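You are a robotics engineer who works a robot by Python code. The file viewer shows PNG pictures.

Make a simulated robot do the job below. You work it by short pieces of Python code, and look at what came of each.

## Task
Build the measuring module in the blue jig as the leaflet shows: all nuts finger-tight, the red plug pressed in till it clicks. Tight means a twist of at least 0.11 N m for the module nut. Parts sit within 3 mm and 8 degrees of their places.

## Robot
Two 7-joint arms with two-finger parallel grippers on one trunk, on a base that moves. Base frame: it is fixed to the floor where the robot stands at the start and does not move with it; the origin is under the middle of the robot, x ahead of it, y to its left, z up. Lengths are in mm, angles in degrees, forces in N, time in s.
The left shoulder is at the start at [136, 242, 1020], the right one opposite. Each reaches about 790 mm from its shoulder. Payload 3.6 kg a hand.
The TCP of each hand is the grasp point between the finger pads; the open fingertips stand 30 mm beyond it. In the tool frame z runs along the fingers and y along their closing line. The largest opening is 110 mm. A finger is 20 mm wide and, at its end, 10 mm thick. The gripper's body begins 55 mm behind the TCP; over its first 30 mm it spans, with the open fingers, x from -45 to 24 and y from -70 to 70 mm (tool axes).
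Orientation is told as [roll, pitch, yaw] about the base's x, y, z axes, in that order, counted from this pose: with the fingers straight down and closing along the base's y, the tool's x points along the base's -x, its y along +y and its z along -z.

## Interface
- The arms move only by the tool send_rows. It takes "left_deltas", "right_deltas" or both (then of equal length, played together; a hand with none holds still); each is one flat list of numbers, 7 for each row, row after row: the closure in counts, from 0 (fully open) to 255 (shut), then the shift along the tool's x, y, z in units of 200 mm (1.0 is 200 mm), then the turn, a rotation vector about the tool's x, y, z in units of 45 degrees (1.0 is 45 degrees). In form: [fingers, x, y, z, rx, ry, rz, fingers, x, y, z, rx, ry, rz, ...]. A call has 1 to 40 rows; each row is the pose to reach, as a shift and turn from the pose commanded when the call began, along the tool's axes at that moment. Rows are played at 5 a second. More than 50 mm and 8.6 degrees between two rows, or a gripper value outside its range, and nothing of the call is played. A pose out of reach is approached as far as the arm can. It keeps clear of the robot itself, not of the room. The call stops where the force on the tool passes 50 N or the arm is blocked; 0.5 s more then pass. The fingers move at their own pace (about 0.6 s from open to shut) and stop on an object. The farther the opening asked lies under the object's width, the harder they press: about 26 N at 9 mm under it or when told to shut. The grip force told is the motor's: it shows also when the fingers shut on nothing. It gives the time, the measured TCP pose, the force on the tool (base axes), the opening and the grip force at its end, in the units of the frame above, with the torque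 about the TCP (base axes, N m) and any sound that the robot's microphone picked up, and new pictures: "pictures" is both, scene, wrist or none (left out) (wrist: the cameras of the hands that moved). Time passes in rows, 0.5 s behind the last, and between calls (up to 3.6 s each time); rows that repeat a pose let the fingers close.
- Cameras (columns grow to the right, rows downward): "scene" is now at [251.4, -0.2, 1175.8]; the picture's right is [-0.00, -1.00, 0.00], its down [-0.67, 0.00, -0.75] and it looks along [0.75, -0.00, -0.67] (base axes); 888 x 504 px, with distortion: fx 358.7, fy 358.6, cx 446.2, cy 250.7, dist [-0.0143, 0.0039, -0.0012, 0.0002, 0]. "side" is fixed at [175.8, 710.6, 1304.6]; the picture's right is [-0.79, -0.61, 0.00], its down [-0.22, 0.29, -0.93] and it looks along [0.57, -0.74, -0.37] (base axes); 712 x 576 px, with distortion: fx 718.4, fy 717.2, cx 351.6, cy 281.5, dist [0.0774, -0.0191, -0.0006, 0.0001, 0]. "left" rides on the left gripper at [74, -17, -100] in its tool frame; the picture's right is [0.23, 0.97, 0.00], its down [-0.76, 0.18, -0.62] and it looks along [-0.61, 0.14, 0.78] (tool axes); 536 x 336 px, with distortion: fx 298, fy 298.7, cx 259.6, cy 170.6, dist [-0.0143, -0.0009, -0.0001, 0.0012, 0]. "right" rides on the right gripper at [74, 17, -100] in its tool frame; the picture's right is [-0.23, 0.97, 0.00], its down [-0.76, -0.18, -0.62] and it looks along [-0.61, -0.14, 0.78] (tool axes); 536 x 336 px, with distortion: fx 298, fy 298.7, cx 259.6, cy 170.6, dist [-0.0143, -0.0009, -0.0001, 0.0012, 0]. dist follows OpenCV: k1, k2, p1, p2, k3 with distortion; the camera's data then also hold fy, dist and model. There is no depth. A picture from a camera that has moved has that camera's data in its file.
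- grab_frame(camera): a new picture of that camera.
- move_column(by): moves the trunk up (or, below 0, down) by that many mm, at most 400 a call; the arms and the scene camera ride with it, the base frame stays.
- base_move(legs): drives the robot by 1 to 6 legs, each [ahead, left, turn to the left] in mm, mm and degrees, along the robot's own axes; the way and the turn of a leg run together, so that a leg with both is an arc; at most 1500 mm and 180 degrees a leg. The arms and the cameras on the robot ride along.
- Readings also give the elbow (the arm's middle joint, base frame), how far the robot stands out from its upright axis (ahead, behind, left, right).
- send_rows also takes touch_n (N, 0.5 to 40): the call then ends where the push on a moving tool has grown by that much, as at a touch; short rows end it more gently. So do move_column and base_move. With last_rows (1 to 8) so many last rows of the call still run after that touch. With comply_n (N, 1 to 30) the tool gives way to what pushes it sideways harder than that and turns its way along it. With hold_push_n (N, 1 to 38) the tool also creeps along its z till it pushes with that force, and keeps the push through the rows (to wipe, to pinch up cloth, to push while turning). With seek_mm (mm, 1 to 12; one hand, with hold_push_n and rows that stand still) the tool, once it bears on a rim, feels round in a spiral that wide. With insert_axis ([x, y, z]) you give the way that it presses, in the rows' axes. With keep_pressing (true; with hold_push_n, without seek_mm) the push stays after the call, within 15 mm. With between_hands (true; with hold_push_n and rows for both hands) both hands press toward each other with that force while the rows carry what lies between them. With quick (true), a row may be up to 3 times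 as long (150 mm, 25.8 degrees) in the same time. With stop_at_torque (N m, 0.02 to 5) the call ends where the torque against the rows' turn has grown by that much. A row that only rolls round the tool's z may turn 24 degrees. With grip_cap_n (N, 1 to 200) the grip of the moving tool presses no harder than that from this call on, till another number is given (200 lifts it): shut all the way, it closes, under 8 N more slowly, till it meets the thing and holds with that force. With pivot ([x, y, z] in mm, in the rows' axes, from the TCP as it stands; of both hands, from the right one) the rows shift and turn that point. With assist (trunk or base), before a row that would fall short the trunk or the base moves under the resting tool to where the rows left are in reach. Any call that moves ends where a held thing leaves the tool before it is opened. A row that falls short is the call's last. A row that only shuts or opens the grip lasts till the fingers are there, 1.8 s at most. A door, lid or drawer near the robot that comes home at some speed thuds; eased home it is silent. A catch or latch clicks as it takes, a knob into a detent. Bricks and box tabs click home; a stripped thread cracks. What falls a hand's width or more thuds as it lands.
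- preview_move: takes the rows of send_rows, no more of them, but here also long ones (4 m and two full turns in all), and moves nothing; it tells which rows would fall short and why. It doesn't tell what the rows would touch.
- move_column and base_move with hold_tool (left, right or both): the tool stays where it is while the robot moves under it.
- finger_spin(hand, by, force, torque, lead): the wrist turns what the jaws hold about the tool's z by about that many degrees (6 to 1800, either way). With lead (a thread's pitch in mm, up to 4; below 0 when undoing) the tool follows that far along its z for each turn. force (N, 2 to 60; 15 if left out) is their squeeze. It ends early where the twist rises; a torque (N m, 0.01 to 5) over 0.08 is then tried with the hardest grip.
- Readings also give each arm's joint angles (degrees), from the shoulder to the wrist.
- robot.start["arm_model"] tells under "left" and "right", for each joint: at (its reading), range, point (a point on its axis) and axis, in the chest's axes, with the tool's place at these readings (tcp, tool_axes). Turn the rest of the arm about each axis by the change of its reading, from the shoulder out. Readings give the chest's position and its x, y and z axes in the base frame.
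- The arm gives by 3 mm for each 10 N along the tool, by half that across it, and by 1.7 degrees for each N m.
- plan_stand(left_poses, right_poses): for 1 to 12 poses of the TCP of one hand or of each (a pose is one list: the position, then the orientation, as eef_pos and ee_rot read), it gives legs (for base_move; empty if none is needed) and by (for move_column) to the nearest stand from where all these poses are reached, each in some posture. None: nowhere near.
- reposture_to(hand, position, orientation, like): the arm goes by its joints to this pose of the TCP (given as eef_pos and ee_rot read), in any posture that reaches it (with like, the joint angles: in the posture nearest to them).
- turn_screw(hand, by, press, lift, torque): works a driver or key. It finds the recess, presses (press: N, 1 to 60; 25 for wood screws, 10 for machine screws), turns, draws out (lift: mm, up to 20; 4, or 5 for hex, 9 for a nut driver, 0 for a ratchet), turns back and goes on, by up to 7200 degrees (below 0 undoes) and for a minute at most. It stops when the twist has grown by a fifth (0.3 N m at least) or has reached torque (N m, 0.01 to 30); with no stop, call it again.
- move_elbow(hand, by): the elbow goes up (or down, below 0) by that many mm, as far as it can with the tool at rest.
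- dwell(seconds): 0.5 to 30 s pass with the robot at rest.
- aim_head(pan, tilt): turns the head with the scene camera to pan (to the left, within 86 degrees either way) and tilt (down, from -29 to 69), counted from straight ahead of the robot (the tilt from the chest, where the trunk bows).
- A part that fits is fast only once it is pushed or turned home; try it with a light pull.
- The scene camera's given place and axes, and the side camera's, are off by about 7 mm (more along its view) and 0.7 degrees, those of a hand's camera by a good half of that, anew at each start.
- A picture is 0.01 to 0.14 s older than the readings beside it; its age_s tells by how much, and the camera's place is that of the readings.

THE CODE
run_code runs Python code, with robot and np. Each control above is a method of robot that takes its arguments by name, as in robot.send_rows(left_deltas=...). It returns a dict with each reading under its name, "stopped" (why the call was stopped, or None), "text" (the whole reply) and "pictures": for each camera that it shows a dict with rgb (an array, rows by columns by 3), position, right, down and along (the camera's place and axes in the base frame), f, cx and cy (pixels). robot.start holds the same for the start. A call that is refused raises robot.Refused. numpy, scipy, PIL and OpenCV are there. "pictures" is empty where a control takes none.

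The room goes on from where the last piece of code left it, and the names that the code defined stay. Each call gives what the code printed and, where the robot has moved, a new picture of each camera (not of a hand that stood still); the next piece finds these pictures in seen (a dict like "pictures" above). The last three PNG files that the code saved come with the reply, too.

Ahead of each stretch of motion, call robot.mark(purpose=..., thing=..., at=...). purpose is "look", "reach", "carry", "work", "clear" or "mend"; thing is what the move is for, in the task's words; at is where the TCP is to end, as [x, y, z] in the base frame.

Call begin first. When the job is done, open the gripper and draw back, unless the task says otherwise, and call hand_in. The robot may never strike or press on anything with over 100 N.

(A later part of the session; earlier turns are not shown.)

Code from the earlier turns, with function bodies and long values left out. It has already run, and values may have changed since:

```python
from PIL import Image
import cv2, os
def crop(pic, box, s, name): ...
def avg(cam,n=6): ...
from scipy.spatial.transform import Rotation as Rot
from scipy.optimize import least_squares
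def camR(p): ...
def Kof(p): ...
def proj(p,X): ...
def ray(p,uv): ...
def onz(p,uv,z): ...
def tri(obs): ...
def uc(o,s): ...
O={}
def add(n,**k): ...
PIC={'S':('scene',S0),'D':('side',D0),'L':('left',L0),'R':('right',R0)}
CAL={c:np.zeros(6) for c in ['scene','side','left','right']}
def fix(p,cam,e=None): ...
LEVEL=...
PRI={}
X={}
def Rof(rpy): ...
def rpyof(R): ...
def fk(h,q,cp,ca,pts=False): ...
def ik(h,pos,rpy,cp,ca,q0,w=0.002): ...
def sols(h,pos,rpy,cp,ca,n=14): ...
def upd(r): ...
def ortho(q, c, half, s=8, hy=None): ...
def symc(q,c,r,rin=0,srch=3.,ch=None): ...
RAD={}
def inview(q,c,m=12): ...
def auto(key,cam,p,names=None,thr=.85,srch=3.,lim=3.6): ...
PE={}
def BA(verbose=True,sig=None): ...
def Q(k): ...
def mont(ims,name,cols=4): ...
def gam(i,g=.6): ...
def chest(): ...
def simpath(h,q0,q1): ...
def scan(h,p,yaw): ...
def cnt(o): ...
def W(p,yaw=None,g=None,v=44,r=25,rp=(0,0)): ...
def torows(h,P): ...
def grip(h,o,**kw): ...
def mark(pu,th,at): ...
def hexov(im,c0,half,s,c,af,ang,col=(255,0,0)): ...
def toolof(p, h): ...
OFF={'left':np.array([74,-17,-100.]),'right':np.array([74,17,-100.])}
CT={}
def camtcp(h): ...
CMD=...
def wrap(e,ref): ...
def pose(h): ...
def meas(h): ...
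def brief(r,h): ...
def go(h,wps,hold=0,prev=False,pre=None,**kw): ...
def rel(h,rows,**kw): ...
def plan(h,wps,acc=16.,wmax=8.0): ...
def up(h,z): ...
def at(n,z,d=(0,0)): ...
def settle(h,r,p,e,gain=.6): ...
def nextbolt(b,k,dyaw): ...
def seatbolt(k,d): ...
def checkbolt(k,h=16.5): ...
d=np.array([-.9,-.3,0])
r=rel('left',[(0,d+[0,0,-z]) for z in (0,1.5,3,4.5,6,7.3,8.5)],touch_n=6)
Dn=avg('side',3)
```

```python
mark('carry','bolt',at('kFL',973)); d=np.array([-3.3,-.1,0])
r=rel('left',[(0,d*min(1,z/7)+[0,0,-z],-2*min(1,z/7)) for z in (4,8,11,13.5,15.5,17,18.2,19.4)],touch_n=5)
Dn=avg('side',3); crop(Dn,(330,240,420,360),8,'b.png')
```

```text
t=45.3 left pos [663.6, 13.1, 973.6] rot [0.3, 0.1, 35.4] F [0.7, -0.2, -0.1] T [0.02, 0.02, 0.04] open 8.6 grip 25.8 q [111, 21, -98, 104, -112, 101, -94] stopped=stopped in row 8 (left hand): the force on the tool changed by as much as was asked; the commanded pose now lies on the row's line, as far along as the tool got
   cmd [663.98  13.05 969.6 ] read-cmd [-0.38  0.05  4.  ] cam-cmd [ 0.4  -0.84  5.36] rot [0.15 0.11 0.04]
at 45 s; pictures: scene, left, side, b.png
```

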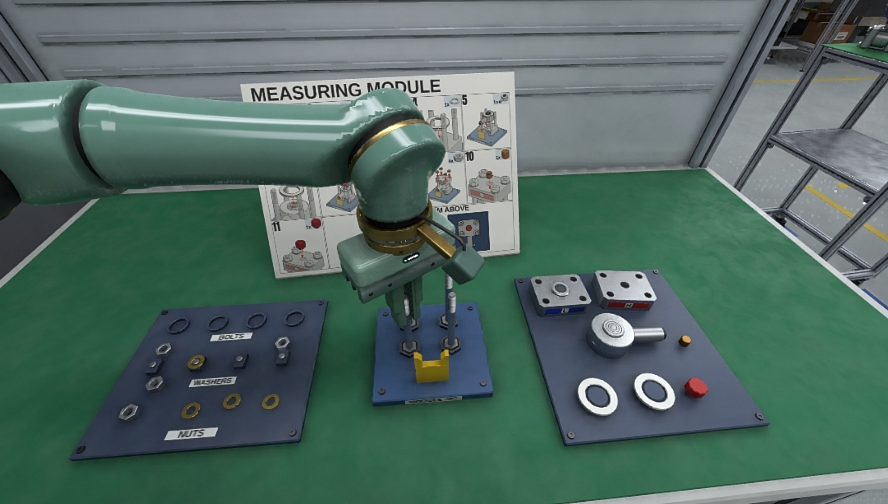

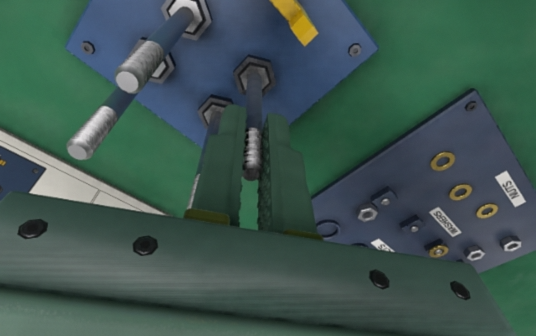

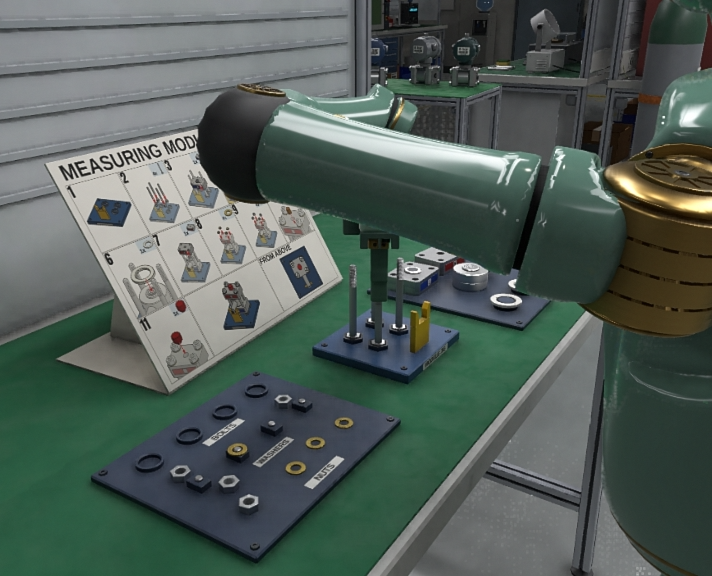

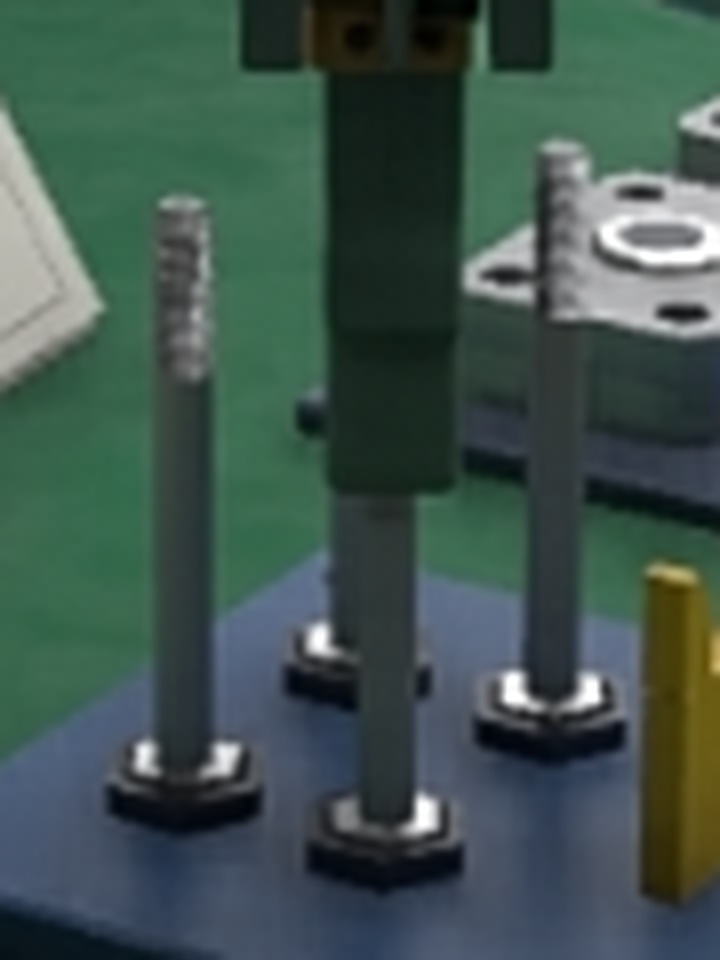

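```python
mark('clear','bolt',[690,220,1070])
grip('left',30)
r=go('left',[W(up('left',1050),35,r=30),W([690,220,1070],35)])
S3=avg('scene'); D3=avg('side')
def grid(im,c0,half,s,step=10,hy=None):
    hy=hy or half; im=im.copy()
    for x in np.arange(np.ceil((c0[0]-half)/step)*step,c0[0]+half,step):
        v=int((c0[0]+half-x)*s); im[v,::6]=(255,255,0); cv2.putText(im,str(int(x)),(2,v-2),0,.4,(255,255,0),1)
    for y in np.arange(np.ceil((c0[1]-hy)/step)*step,c0[1]+hy,step):
        u=int((c0[1]+hy-y)*s); im[::6,min(u,im.shape[1]-1)]=(255,255,0); cv2.putText(im,str(int(y)),(u+2,12),0,.35,(255,255,0),1)
    return im
c=np.array([760,-263,X['LBL'][2]]); a1=grid(ortho(Q('S2'),c,45,7,100),c,45,7,hy=100)
c=np.array([680,-290,X['cell'][2]-3]); a2=grid(ortho(Q('S2'),c,45,7,100),c,45,7,hy=100)
mont([a1,a2],'a.png',1)
print({n:X[n].round(1).tolist() for n in X if n[0] in 'LHcgfr' or n=='plug'})
crop(S3,(370,255,500,410),8,'b.png'); crop(D3,(320,240,440,370),9,'c.png')
```

```text
t=45.9 left pos [664.3, 13.8, 973.6] rot [0.3, 0.1, 35.4] F [0.7, 0.2, -0.4] T [0.03, 0.02, 0.02] open 30.0 grip 0.0 q [111, 21, -98, 104, -112, 101, -94] stopped=None
   cmd [663.99  12.65 974.28] read-cmd [ 0.31  1.15 -0.68] cam-cmd [-0.72  0.17 -1.12] rot [ 0.02  0.   -0.02]
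t=48.3 left pos [687.9, 220.4, 1069.2] rot [-0.3, -0.1, 35.0] F [-0.5, 1.0, 0.4] T [0.02, -0.01, 0.03] open 30.0 grip 0.1 q [129, 51, -105, 106, -108, 112, -129] stopped=None
   cmd [ 690.  220. 1070.] read-cmd [-2.1  0.4 -0.8] cam-cmd [ 0.08 -0.91 -1.27] rot [-0.4  -0.08  0.04]
{'fkL': [621.0, -1.7, 932.0], 'fkR': [623.4, -36.9, 932.1], 'rtBL': [796.2, -158.7, 869.3], 'rtFL': [554.6, -179.3, 869.3], 'rtFR': [574.6, -410.3, 869.3], 'LBL': [772.9, -179.6, 891.7], 'LBR': [778.2, -235.4, 891.7], 'LFL': [734.0, -183.2, 891.7], 'LFR': [739.2, -238.9, 891.7], 'HBL': [786.5, -284.5, 891.7], 'HBR': [784.1, -340.4, 891.7], 'HFL': [747.5, -282.7, 891.7], 'HFR': [745.1, -338.6, 891.7], 'Hc': [765.7, -311.5, 891.7], 'cell': [679.7, -261.2, 901.4], 'g1': [596.2, -220.2, 879.3], 'g2': [602.1, -291.8, 879.6], 'plug': [605.4, -343.6, 884.6], 'filt': [677.3, -369.3, 878.3]}
at 48 s; pictures: scene, left, side, a.png, b.png, c.png
```

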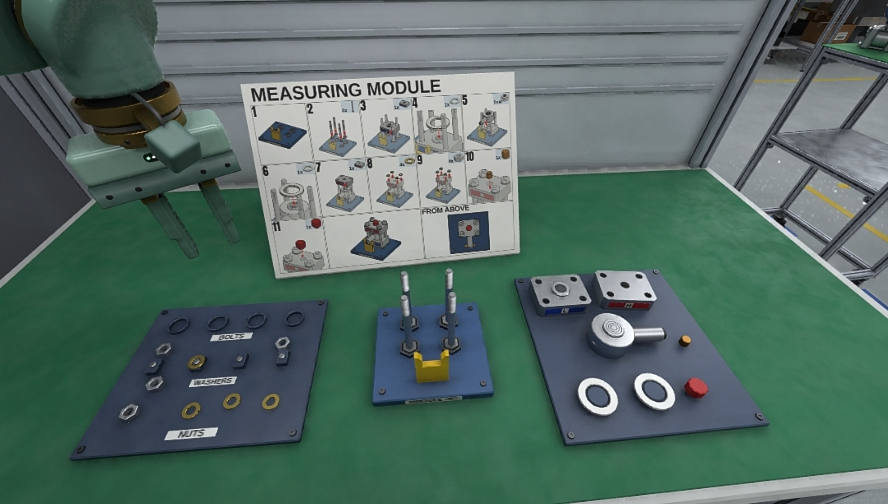

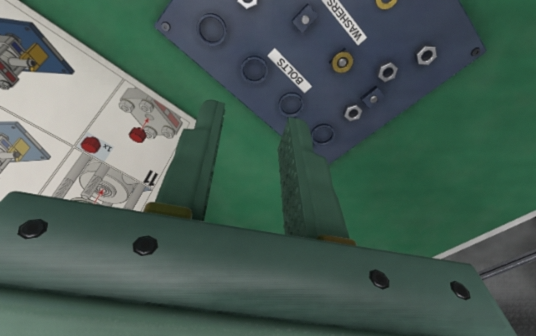

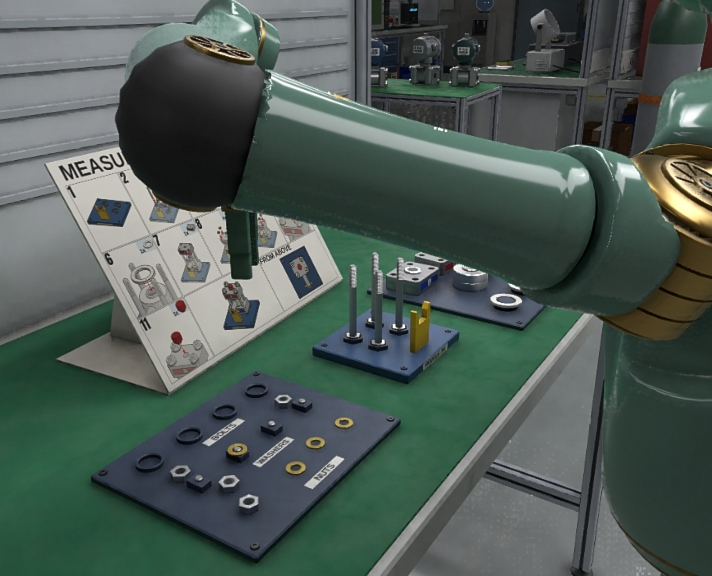

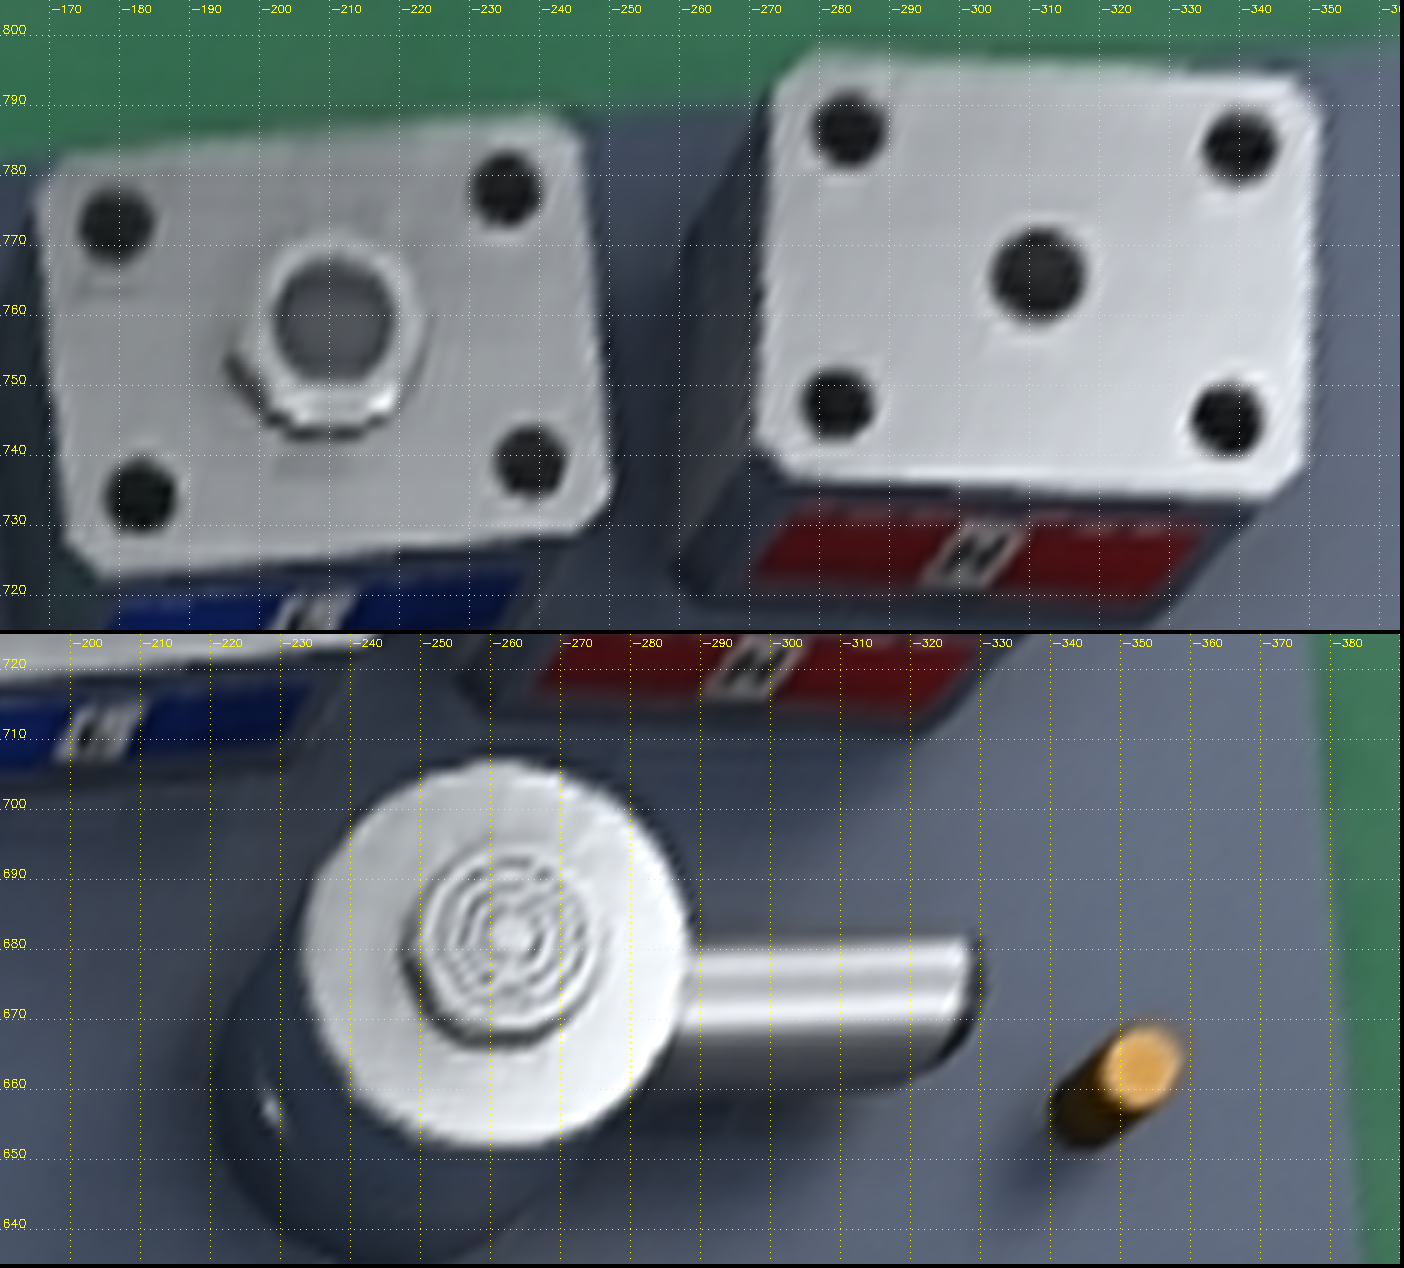

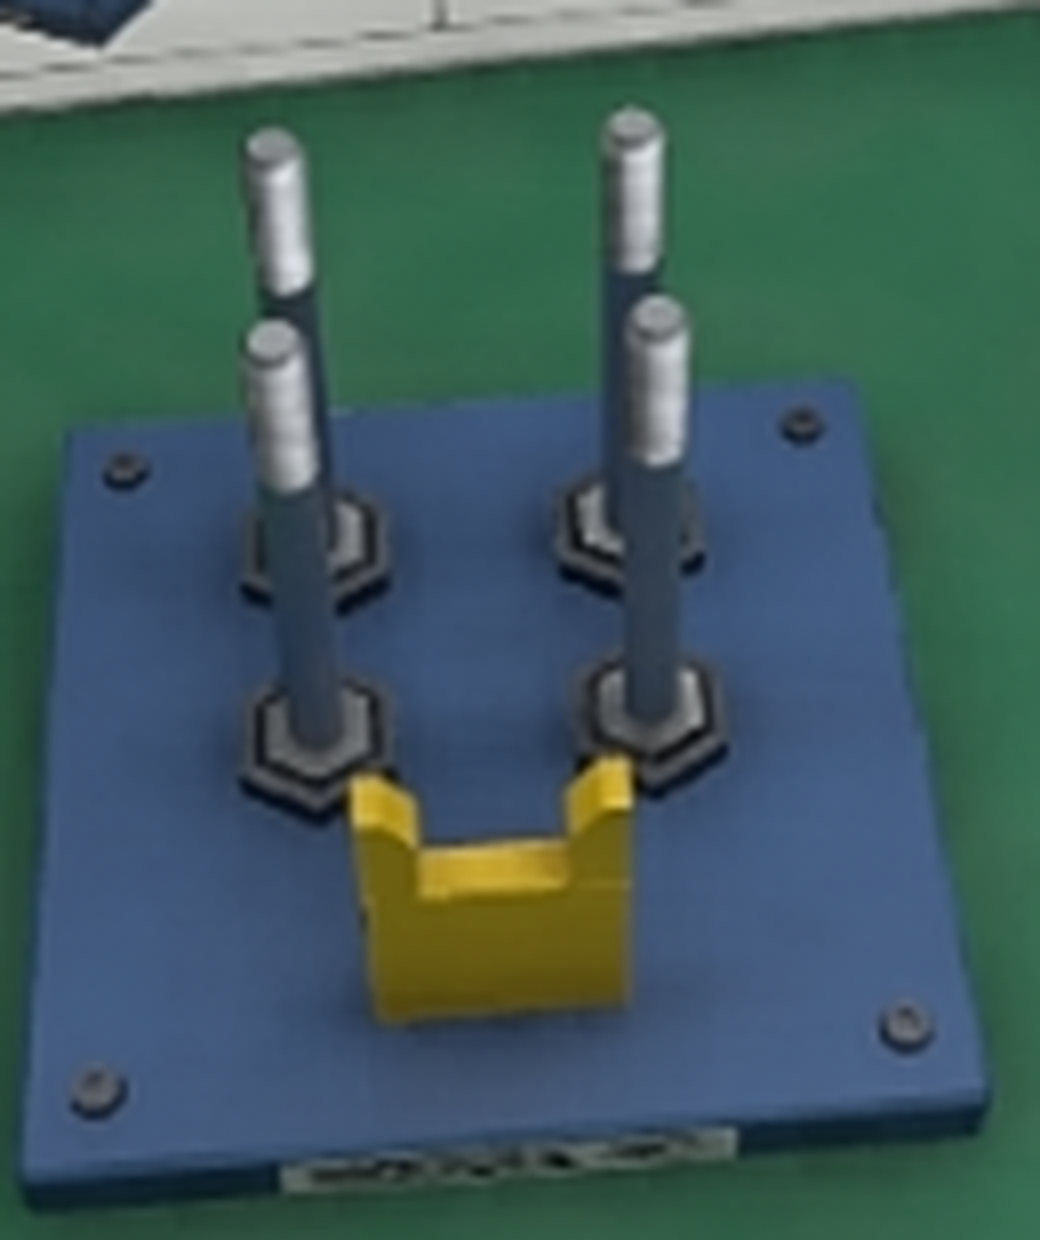

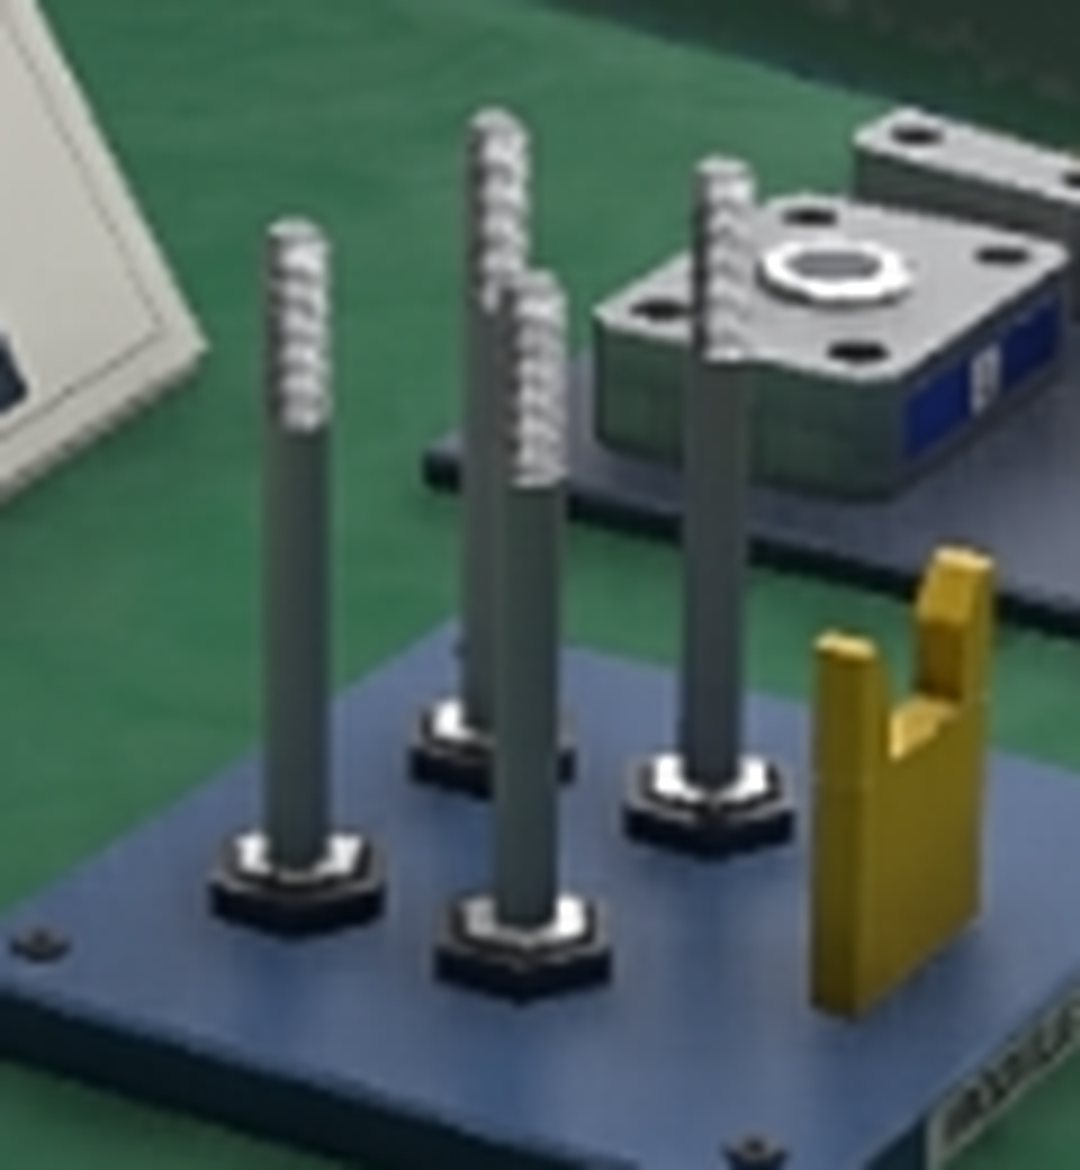

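```python
s_=uc((370,255),8); d_=uc((320,240),9)
PIC['S3']=('scene',S3); PIC['D3']=('side',D3)
for n,a,b in [('tBL',(271,147),(297,229)),('tBR',(632,129),(497,118)),('tFL',(271,341),(533,278)),('tFR',(657,316),(722,166))]:
    add(n,S3=s_(*a),D3=d_(*b)); X[n]=tri([(Q('S3'),s_(*a)),(Q('D3'),d_(*b))])[0]; print(n,X[n],X[n]-X['k'+n[1:]])
for n,v in dict(jBL=(125,467),jBR=(802,423),jFL=(97,1088),jFR=(906,1022)).items(): print(n,proj(Q('S3'),X[n])[0]-s_(*v)); add(n,S3=s_(*v))
def rect(pre):
    P_={k:X[pre+k] for k in('BL','BR','FL','FR')}; c=np.mean(list(P_.values()),0)
    u=(P_['BL']+P_['BR']-P_['FL']-P_['FR'])/2; v=(P_['BL']+P_['FL']-P_['BR']-P_['FR'])/2
    a1=np.degrees(np.arctan2(u[1],u[0])); a2=np.degrees(np.arctan2(v[1],v[0]))-90
    return c,(a1*39**2+a2*56**2)/(39**2+56**2),np.hypot(*u[:2]),np.hypot(*v[:2])
for p in 'LHkt': print(p,rect(p))
Lc,La=rect('L')[:2]
w=[W(np.r_[Lc[:2],1040],La-90,82,r=60),W(np.r_[Lc[:2],955],La-90,82)]
mark('reach','L flange',np.r_[Lc[:2],913])
r=go('right',w)
R3=avg('right'); crop(R3,(0,0,536,336),2.7,'a.png')
```

```text
tBL [704.23  15.8  980.83] [ -0.49  -0.27 102.4 ]
tBR [708.65 -39.95 980.81] [ -0.42  -0.07 102.4 ]
tFL [664.83  12.37 981.25] [ -1.01  -0.4  102.85]
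tFR [670.25 -43.4  980.64] [ -0.18  -0.23 102.25]
jBL [-0.02 -0.11]
jBR [-0.2 -0.2]
jFL [-0.17 -0.16]
jFR [-0.11 -0.2 ]
L (array([ 756.07, -209.26,  891.71]), np.float64(5.263984090873726), np.float64(39.106418184273636), np.float64(55.97796688593666))
H (array([ 765.8 , -311.55,  891.66]), np.float64(-2.52557377881933), np.float64(39.01387037065484), np.float64(55.97286446530541))
k (array([687.51, -13.55, 878.41]), np.float64(4.666303021436916), np.float64(38.89180758585953), np.float64(56.125082072724986))
t (array([686.99, -13.8 , 980.88]), np.float64(5.046911398603393), np.float64(39.04721039602084), np.float64(55.975752092089884))
t=52.4 right pos [756.0, -208.6, 956.1] rot [0.0, -0.2, -84.6] F [-0.3, -0.2, 0.6] T [-0.02, 0.01, -0.01] open 82.0 grip 0.0 q [109, 34, -102, 90, -114, 100, -71] stopped=None
   cmd [ 756.07 -209.26  955.  ] read-cmd [-0.07  0.66  1.1 ] cam-cmd [1.17 1.41 0.15] rot [-0.02 -0.15  0.12]
at 52 s; pictures: scene, right, side, a.png
```

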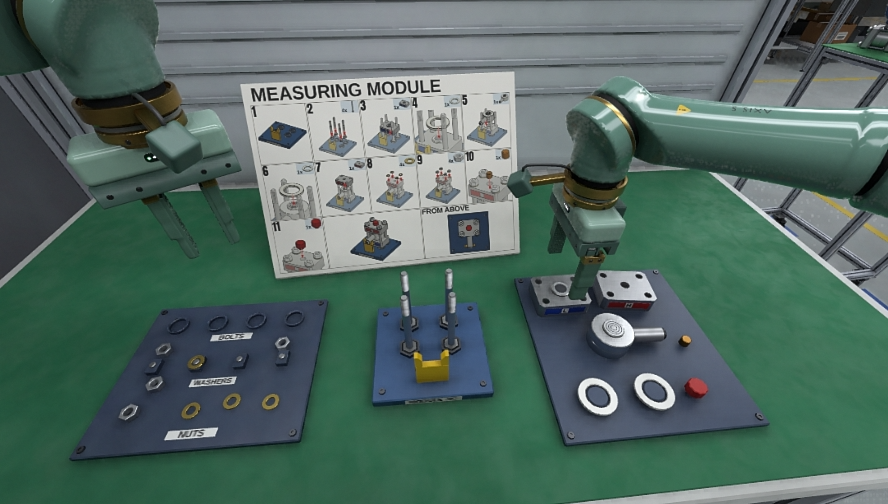

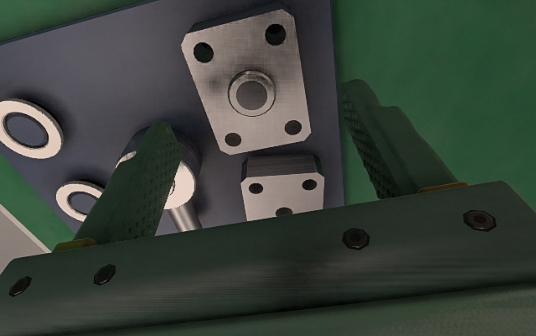

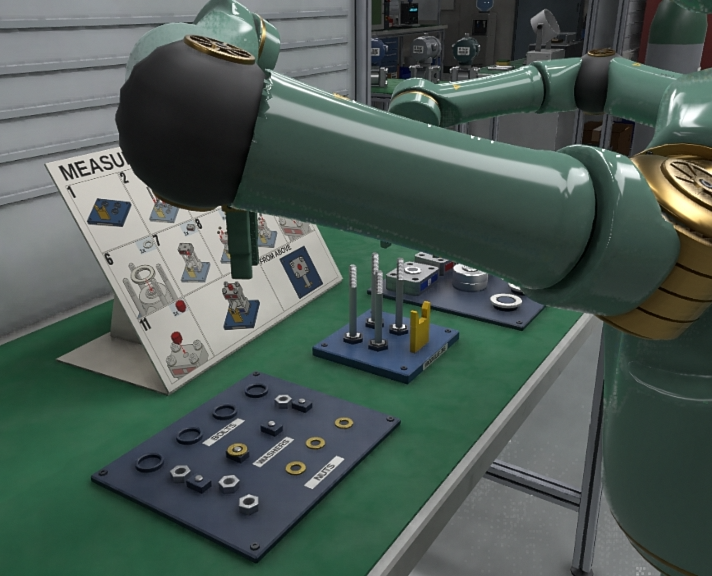

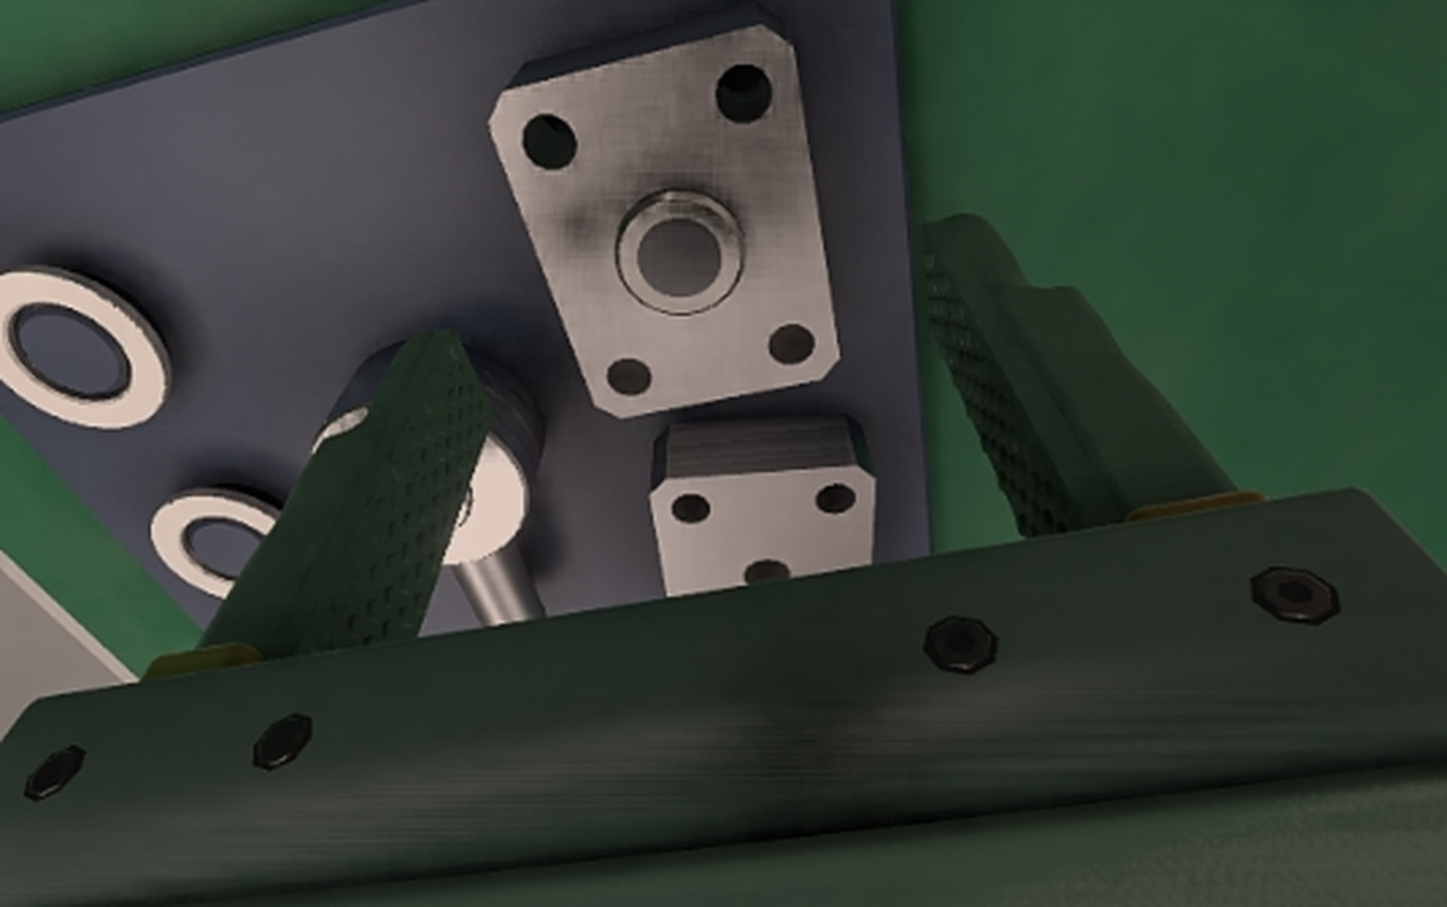

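```python
import inspect
SIGP={'left':.7,'right':.7,'scene':.4,'side':.05}
def BA(verbose=True,sig=None):
    sig=sig or {}
    names=[n for n in O if len(O[n])>=2 or n in PRI]; cams=list(CAL); ix={n:i for i,n in enumerate(names)}
    byp={k:[n for n in names if k in O[n]] for k in PIC}; keys=[k for k in PIC if byp[k]]
    o=24+6*len(keys)
    x0=np.r_[np.concatenate([CAL[c] for c in cams]),np.concatenate([PE.get(k,np.zeros(6)) for k in keys]),np.concatenate([X[n] for n in names])]
    obs={k:np.array([O[n][k] for n in byp[k]]) for k in keys}; idx={k:[ix[n] for n in byp[k]] for k in keys}
    def res(x,rep=False):
        e={c:x[6*i:6*i+6] for i,c in enumerate(cams)}; Pn=x[o:].reshape(-1,3); r=[]
        for j,k in enumerate(keys):
            c,p=PIC[k]; pe=x[24+6*j:30+6*j]
            d=proj(fix(p,c,e[c]+pe),Pn[idx[k]])-obs[k]
            if rep: print(k,'rms',np.sqrt((d**2).mean()).round(2),pe,[(n,np.round(q,1).tolist()) for n,q in zip(byp[k],d) if np.hypot(*q)>0.9])
            s=SIGP[c]; r.append(d.ravel()/sig.get(k,0.25)); r.append(pe/(s*np.array([1,1,1,.13,.13,.13])))
        for c in cams:
            s=0.55 if c in('left','right') else 1
            r.append(e[c]/(np.array([4,4,6,.45,.45,.45])*s))
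        for g in LEVEL:
            z=Pn[[ix[n] for n in g if n in ix],2]; r.append((z-z.mean())/0.15)
        for n,(m,s) in PRI.items(): r.append((Pn[ix[n]]-m)/s)
        return np.concatenate(r)
    s=least_squares(res,x0,loss='soft_l1',f_scale=2,max_nfev=12,x_scale='jac')
    for i,c in enumerate(cams): CAL[c]=s.x[6*i:6*i+6]
    for j,k in enumerate(keys): PE[k]=s.x[24+6*j:30+6*j]
    for n in names: X[n]=s.x[o+3*ix[n]:o+3+3*ix[n]]
    if verbose:
        res(s.x,True); print(CAL)
auto('R3','right',R3,names=['LBL','LBR','LFL','LFR','HBL','HFL','g1'],lim=5)
BA()
def tcpof(q,h):
    # TCP pose from a corrected camera pose
    e=CAL[h]; R2=camR(q); R=Rot.from_rotvec(np.radians(e[3:])).as_matrix()@R2; pos=q['position']-e[:3]@R
    Rt=R.T@CT[h]; return pos-Rt@OFF[h],rpyof(Rt)
print(tcpof(Q('R3'),'right'),CMD['right'])
for p in 'LHkt': print(p,rect(p))
def tool2w(q,h,pts):
    p,e=tcpof(q,h); return p+np.atleast_2d(pts)@Rof(e).T
def draw(q,pts,box,s,name=None,col=(255,255,0),g=.6,im=None):
    if im is None: im=np.array(Image.fromarray(gam(q['rgb'],g)).crop(box).resize((int((box[2]-box[0])*s),int((box[3]-box[1])*s)),Image.BICUBIC))
    for u,v in proj(q,pts): cv2.circle(im,(int(round((u+.5-box[0])*s)),int(round((v+.5-box[1])*s))),2,col,-1)
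    if name: Image.fromarray(im).save(name)
    return im
fp=lambda o:[[x,sg*o/2,z] for sg in(-1,1) for x in(-10,10) for z in(30,20,10,0,-10,-20)]+[[x,sg*(o/2+10),30] for sg in(-1,1) for x in(-10,10)]
draw(Q('R3'),tool2w(Q('R3'),'right',fp(82)),(70,50,470,260),3.7,'a.png')
draw(Q('L3'),tool2w(Q('L3'),'left',fp(33.9)),(130,80,380,260),5,'b.png');
```

```text
R3 LBL[-3.1, 0.6]0.97 LBR[-3.1, 0.8]0.99 LFL[-2.7, 0.5]0.93 LFR[-2.8, 0.8]0.99 HBL[-3.0, 0.9]0.99 HFL[-2.8, 0.9]0.99 g1[-0.9, 0.4]0.50X
S rms 0.15 [ 0.08 -0.04  0.04 -0.02 -0.01 -0.  ] []
D rms 0.2 [-0.01 -0.01 -0.    0.   -0.   -0.  ] [('b2', [-0.3, -1.3])]
L rms 0.23 [-0.17  0.28 -0.32 -0.01 -0.04 -0.16] []
R rms 0.26 [-0.18 -0.03 -0.07 -0.06 -0.01 -0.04] []
S1 rms 0.05 [ 0.05  0.07  0.   -0.02  0.02  0.  ] []
S2 rms 0.15 [-0.12  0.13  0.05  0.01  0.    0.  ] []
L1 rms 0.05 [ 0.11 -0.14  0.06  0.03  0.02  0.01] []
L2 rms 0.05 [ 0.07  0.07  0.17 -0.02  0.04  0.02] []
R1 rms 0.05 [ 0.04 -0.12  0.89  0.04 -0.02  0.  ] []
R2 rms 0.07 [-0.18  0.08 -0.36  0.02 -0.01  0.05] []
L3 rms 0.19 [ 0.4  -0.15  0.81 -0.03  0.04  0.06] []
L4 rms 0.07 [-0.5   0.05  0.11  0.   -0.05  0.01] []
L5 rms 0.11 [ 0.16 -0.09 -1.09  0.    0.02 -0.01] []
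S3 rms 0.09 [-0.08 -0.23 -0.11  0.01 -0.01 -0.01] []
D3 rms 0.11 [ 0.01  0.01 -0.   -0.    0.    0.  ] []
R3 rms 0.03 [ 2.14  0.22 -0.19 -0.01  0.04  0.01] []
{'scene': array([ 0.56,  1.88, -0.08, -0.5 ,  0.04, -0.12]), 'side': array([ 4.47, -2.69, -2.06, -0.32,  0.03,  0.29]), 'left': array([ 2.54, -1.14, -1.06, -0.4 ,  0.31, -0.45]), 'right': array([ 1.43,  2.29,  4.32, -0.17, -0.03,  0.17])}
(array([ 759.44, -208.22,  955.44]), array([ -0.01,  -0.12, -84.61])) [array([ 756.4 , -208.64,  955.37]), array([ -0.01,  -0.06, -84.69])]
L (array([ 755.76, -209.11,  891.75]), np.float64(5.2790486566512165), np.float64(38.93670468103978), np.float64(55.92983713886948))
H (array([ 765.54, -311.41,  891.65]), np.float64(-2.546073821027194), np.float64(38.99491634199996), np.float64(55.95647743054888))
k (array([687.3 , -13.51, 878.45]), np.float64(4.683070682500465), np.float64(38.98362237326728), np.float64(56.194348765930364))
t (array([686.89, -13.66, 980.91]), np.float64(5.047987529899958), np.float64(39.01908614131537), np.float64(55.99591921936991))
at 52 s; pictures: a.png, b.png
```

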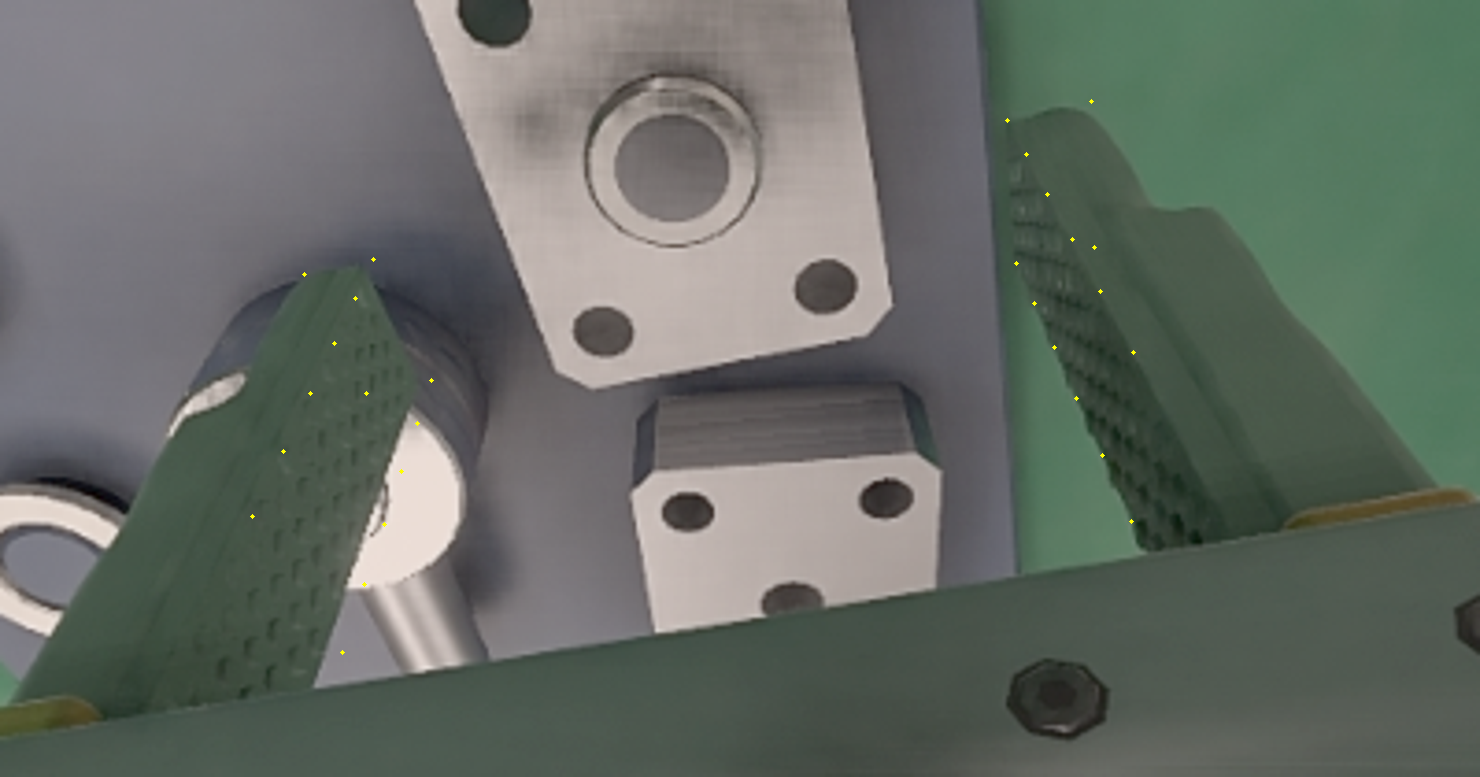

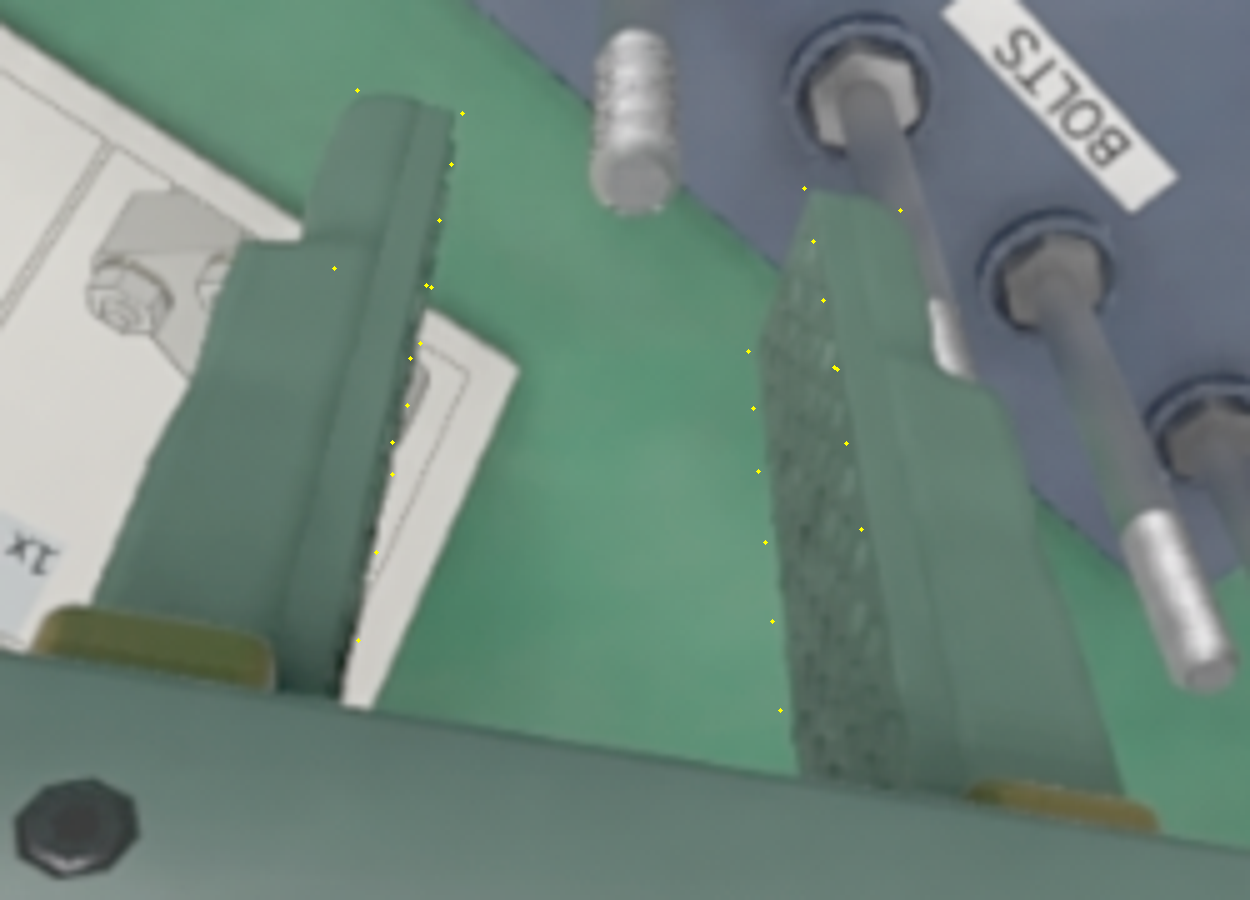

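```python
TC={'right':np.array([0,-.7,0]),'left':np.array([0,.15,0])}
def tcpw(q,h):
    p,e=tcpof(q,h); return p+Rof(e)@TC[h],e
CMD['right'][0]=tcpw(Q('R3'),'right')[0]
Lc,La=rect('L')[:2]
p=np.r_[Lc[:2],913]
r=go('right',[W(p+[0,0,22],La-90,76,v=25,r=10),W(p,La-90,74,v=18)])
r=grip('right',0)
R4=avg('right')
def pnp(cam,p,obs,sp=1.5,sr=.15,w=.3):
    # obs: list of (world point, pixel)
    Pw=np.array([o[0] for o in obs]); uv=np.array([o[1] for o in obs])
    f=lambda e: np.r_[(proj(fix(p,cam,CAL[cam]+e),Pw)-uv).ravel()/w,e[:3]/sp,e[3:]/sr]
    s=least_squares(f,np.zeros(6),loss='soft_l1',f_scale=2); q=fix(p,cam,CAL[cam]+s.x)
    print('pnp',cam,s.x,'res',(proj(q,Pw)-uv).round(1).tolist()); return q
def feats(cam,p,names,thr=.88,srch=3.5):
    q=fix(p,cam); out={}
    for n in names:
        if not inview(q,X[n]): continue
        c,s=symc(q,X[n],RAD[n],srch=srch); print(f"{n}{(c-X[n])[:2].round(1).tolist()}{s:.2f}",end=' ')
        if s>thr: out[n]=proj(q,c)[0]
    print(); return out
f4=feats('right',R4,['LBL','LBR','LFL','LFR'])
q4=pnp('right',R4,[(X[n],v) for n,v in f4.items()])
p_,e_=tcpw(q4,'right'); HOLD={n:Rof(e_).T@(X[n]-p_) for n in f4}; print(p_,e_,HOLD)
crop(R4,(0,0,536,336),2.5,'a.png')
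```

```text
t=53.8 right pos [753.6, -209.7, 912.6] rot [0.2, -0.2, -84.6] F [-0.2, 0.8, 0.1] T [0.02, -0.01, 0.04] open 73.9 grip 0.1 q [104, 34, -102, 91, -116, 95, -68] stopped=None
   cmd [ 755.76 -209.11  913.  ] read-cmd [-2.16 -0.59 -0.4 ] cam-cmd [-1.43 -1.51 -0.52] rot [ 0.2  -0.15  0.09]
t=54.7 right pos [753.4, -209.7, 912.7] rot [0.2, -0.2, -84.6] F [1.5, 0.2, 0.2] T [-0.17, 0.09, 0.04] open 60.0 grip 26.5 q [104, 34, -102, 91, -116, 95, -68] stopped=None
   cmd [ 754.68 -209.74  912.72] read-cmd [-1.28  0.04 -0.02] cam-cmd [-0.54 -0.96 -0.15] rot [ 0.1  -0.09  0.06]
LBL[-2.6, -0.7]0.75 LBR[-2.6, -0.9]0.99 LFL[-2.7, -0.7]0.83 LFR[-2.6, -0.9]0.98 
pnp right [ 2.32 -0.91 -0.46  0.02  0.05 -0.01] res [[0.0, -0.0], [-0.0, 0.0]]
[ 755.99 -210.07  912.35] [  0.19  -0.08 -84.62] {'LBR': array([-27.  ,  19.24,  20.7 ]), 'LFR': array([-26.92, -19.79,  20.58])}
at 55 s; pictures: scene, right, side, a.png
```

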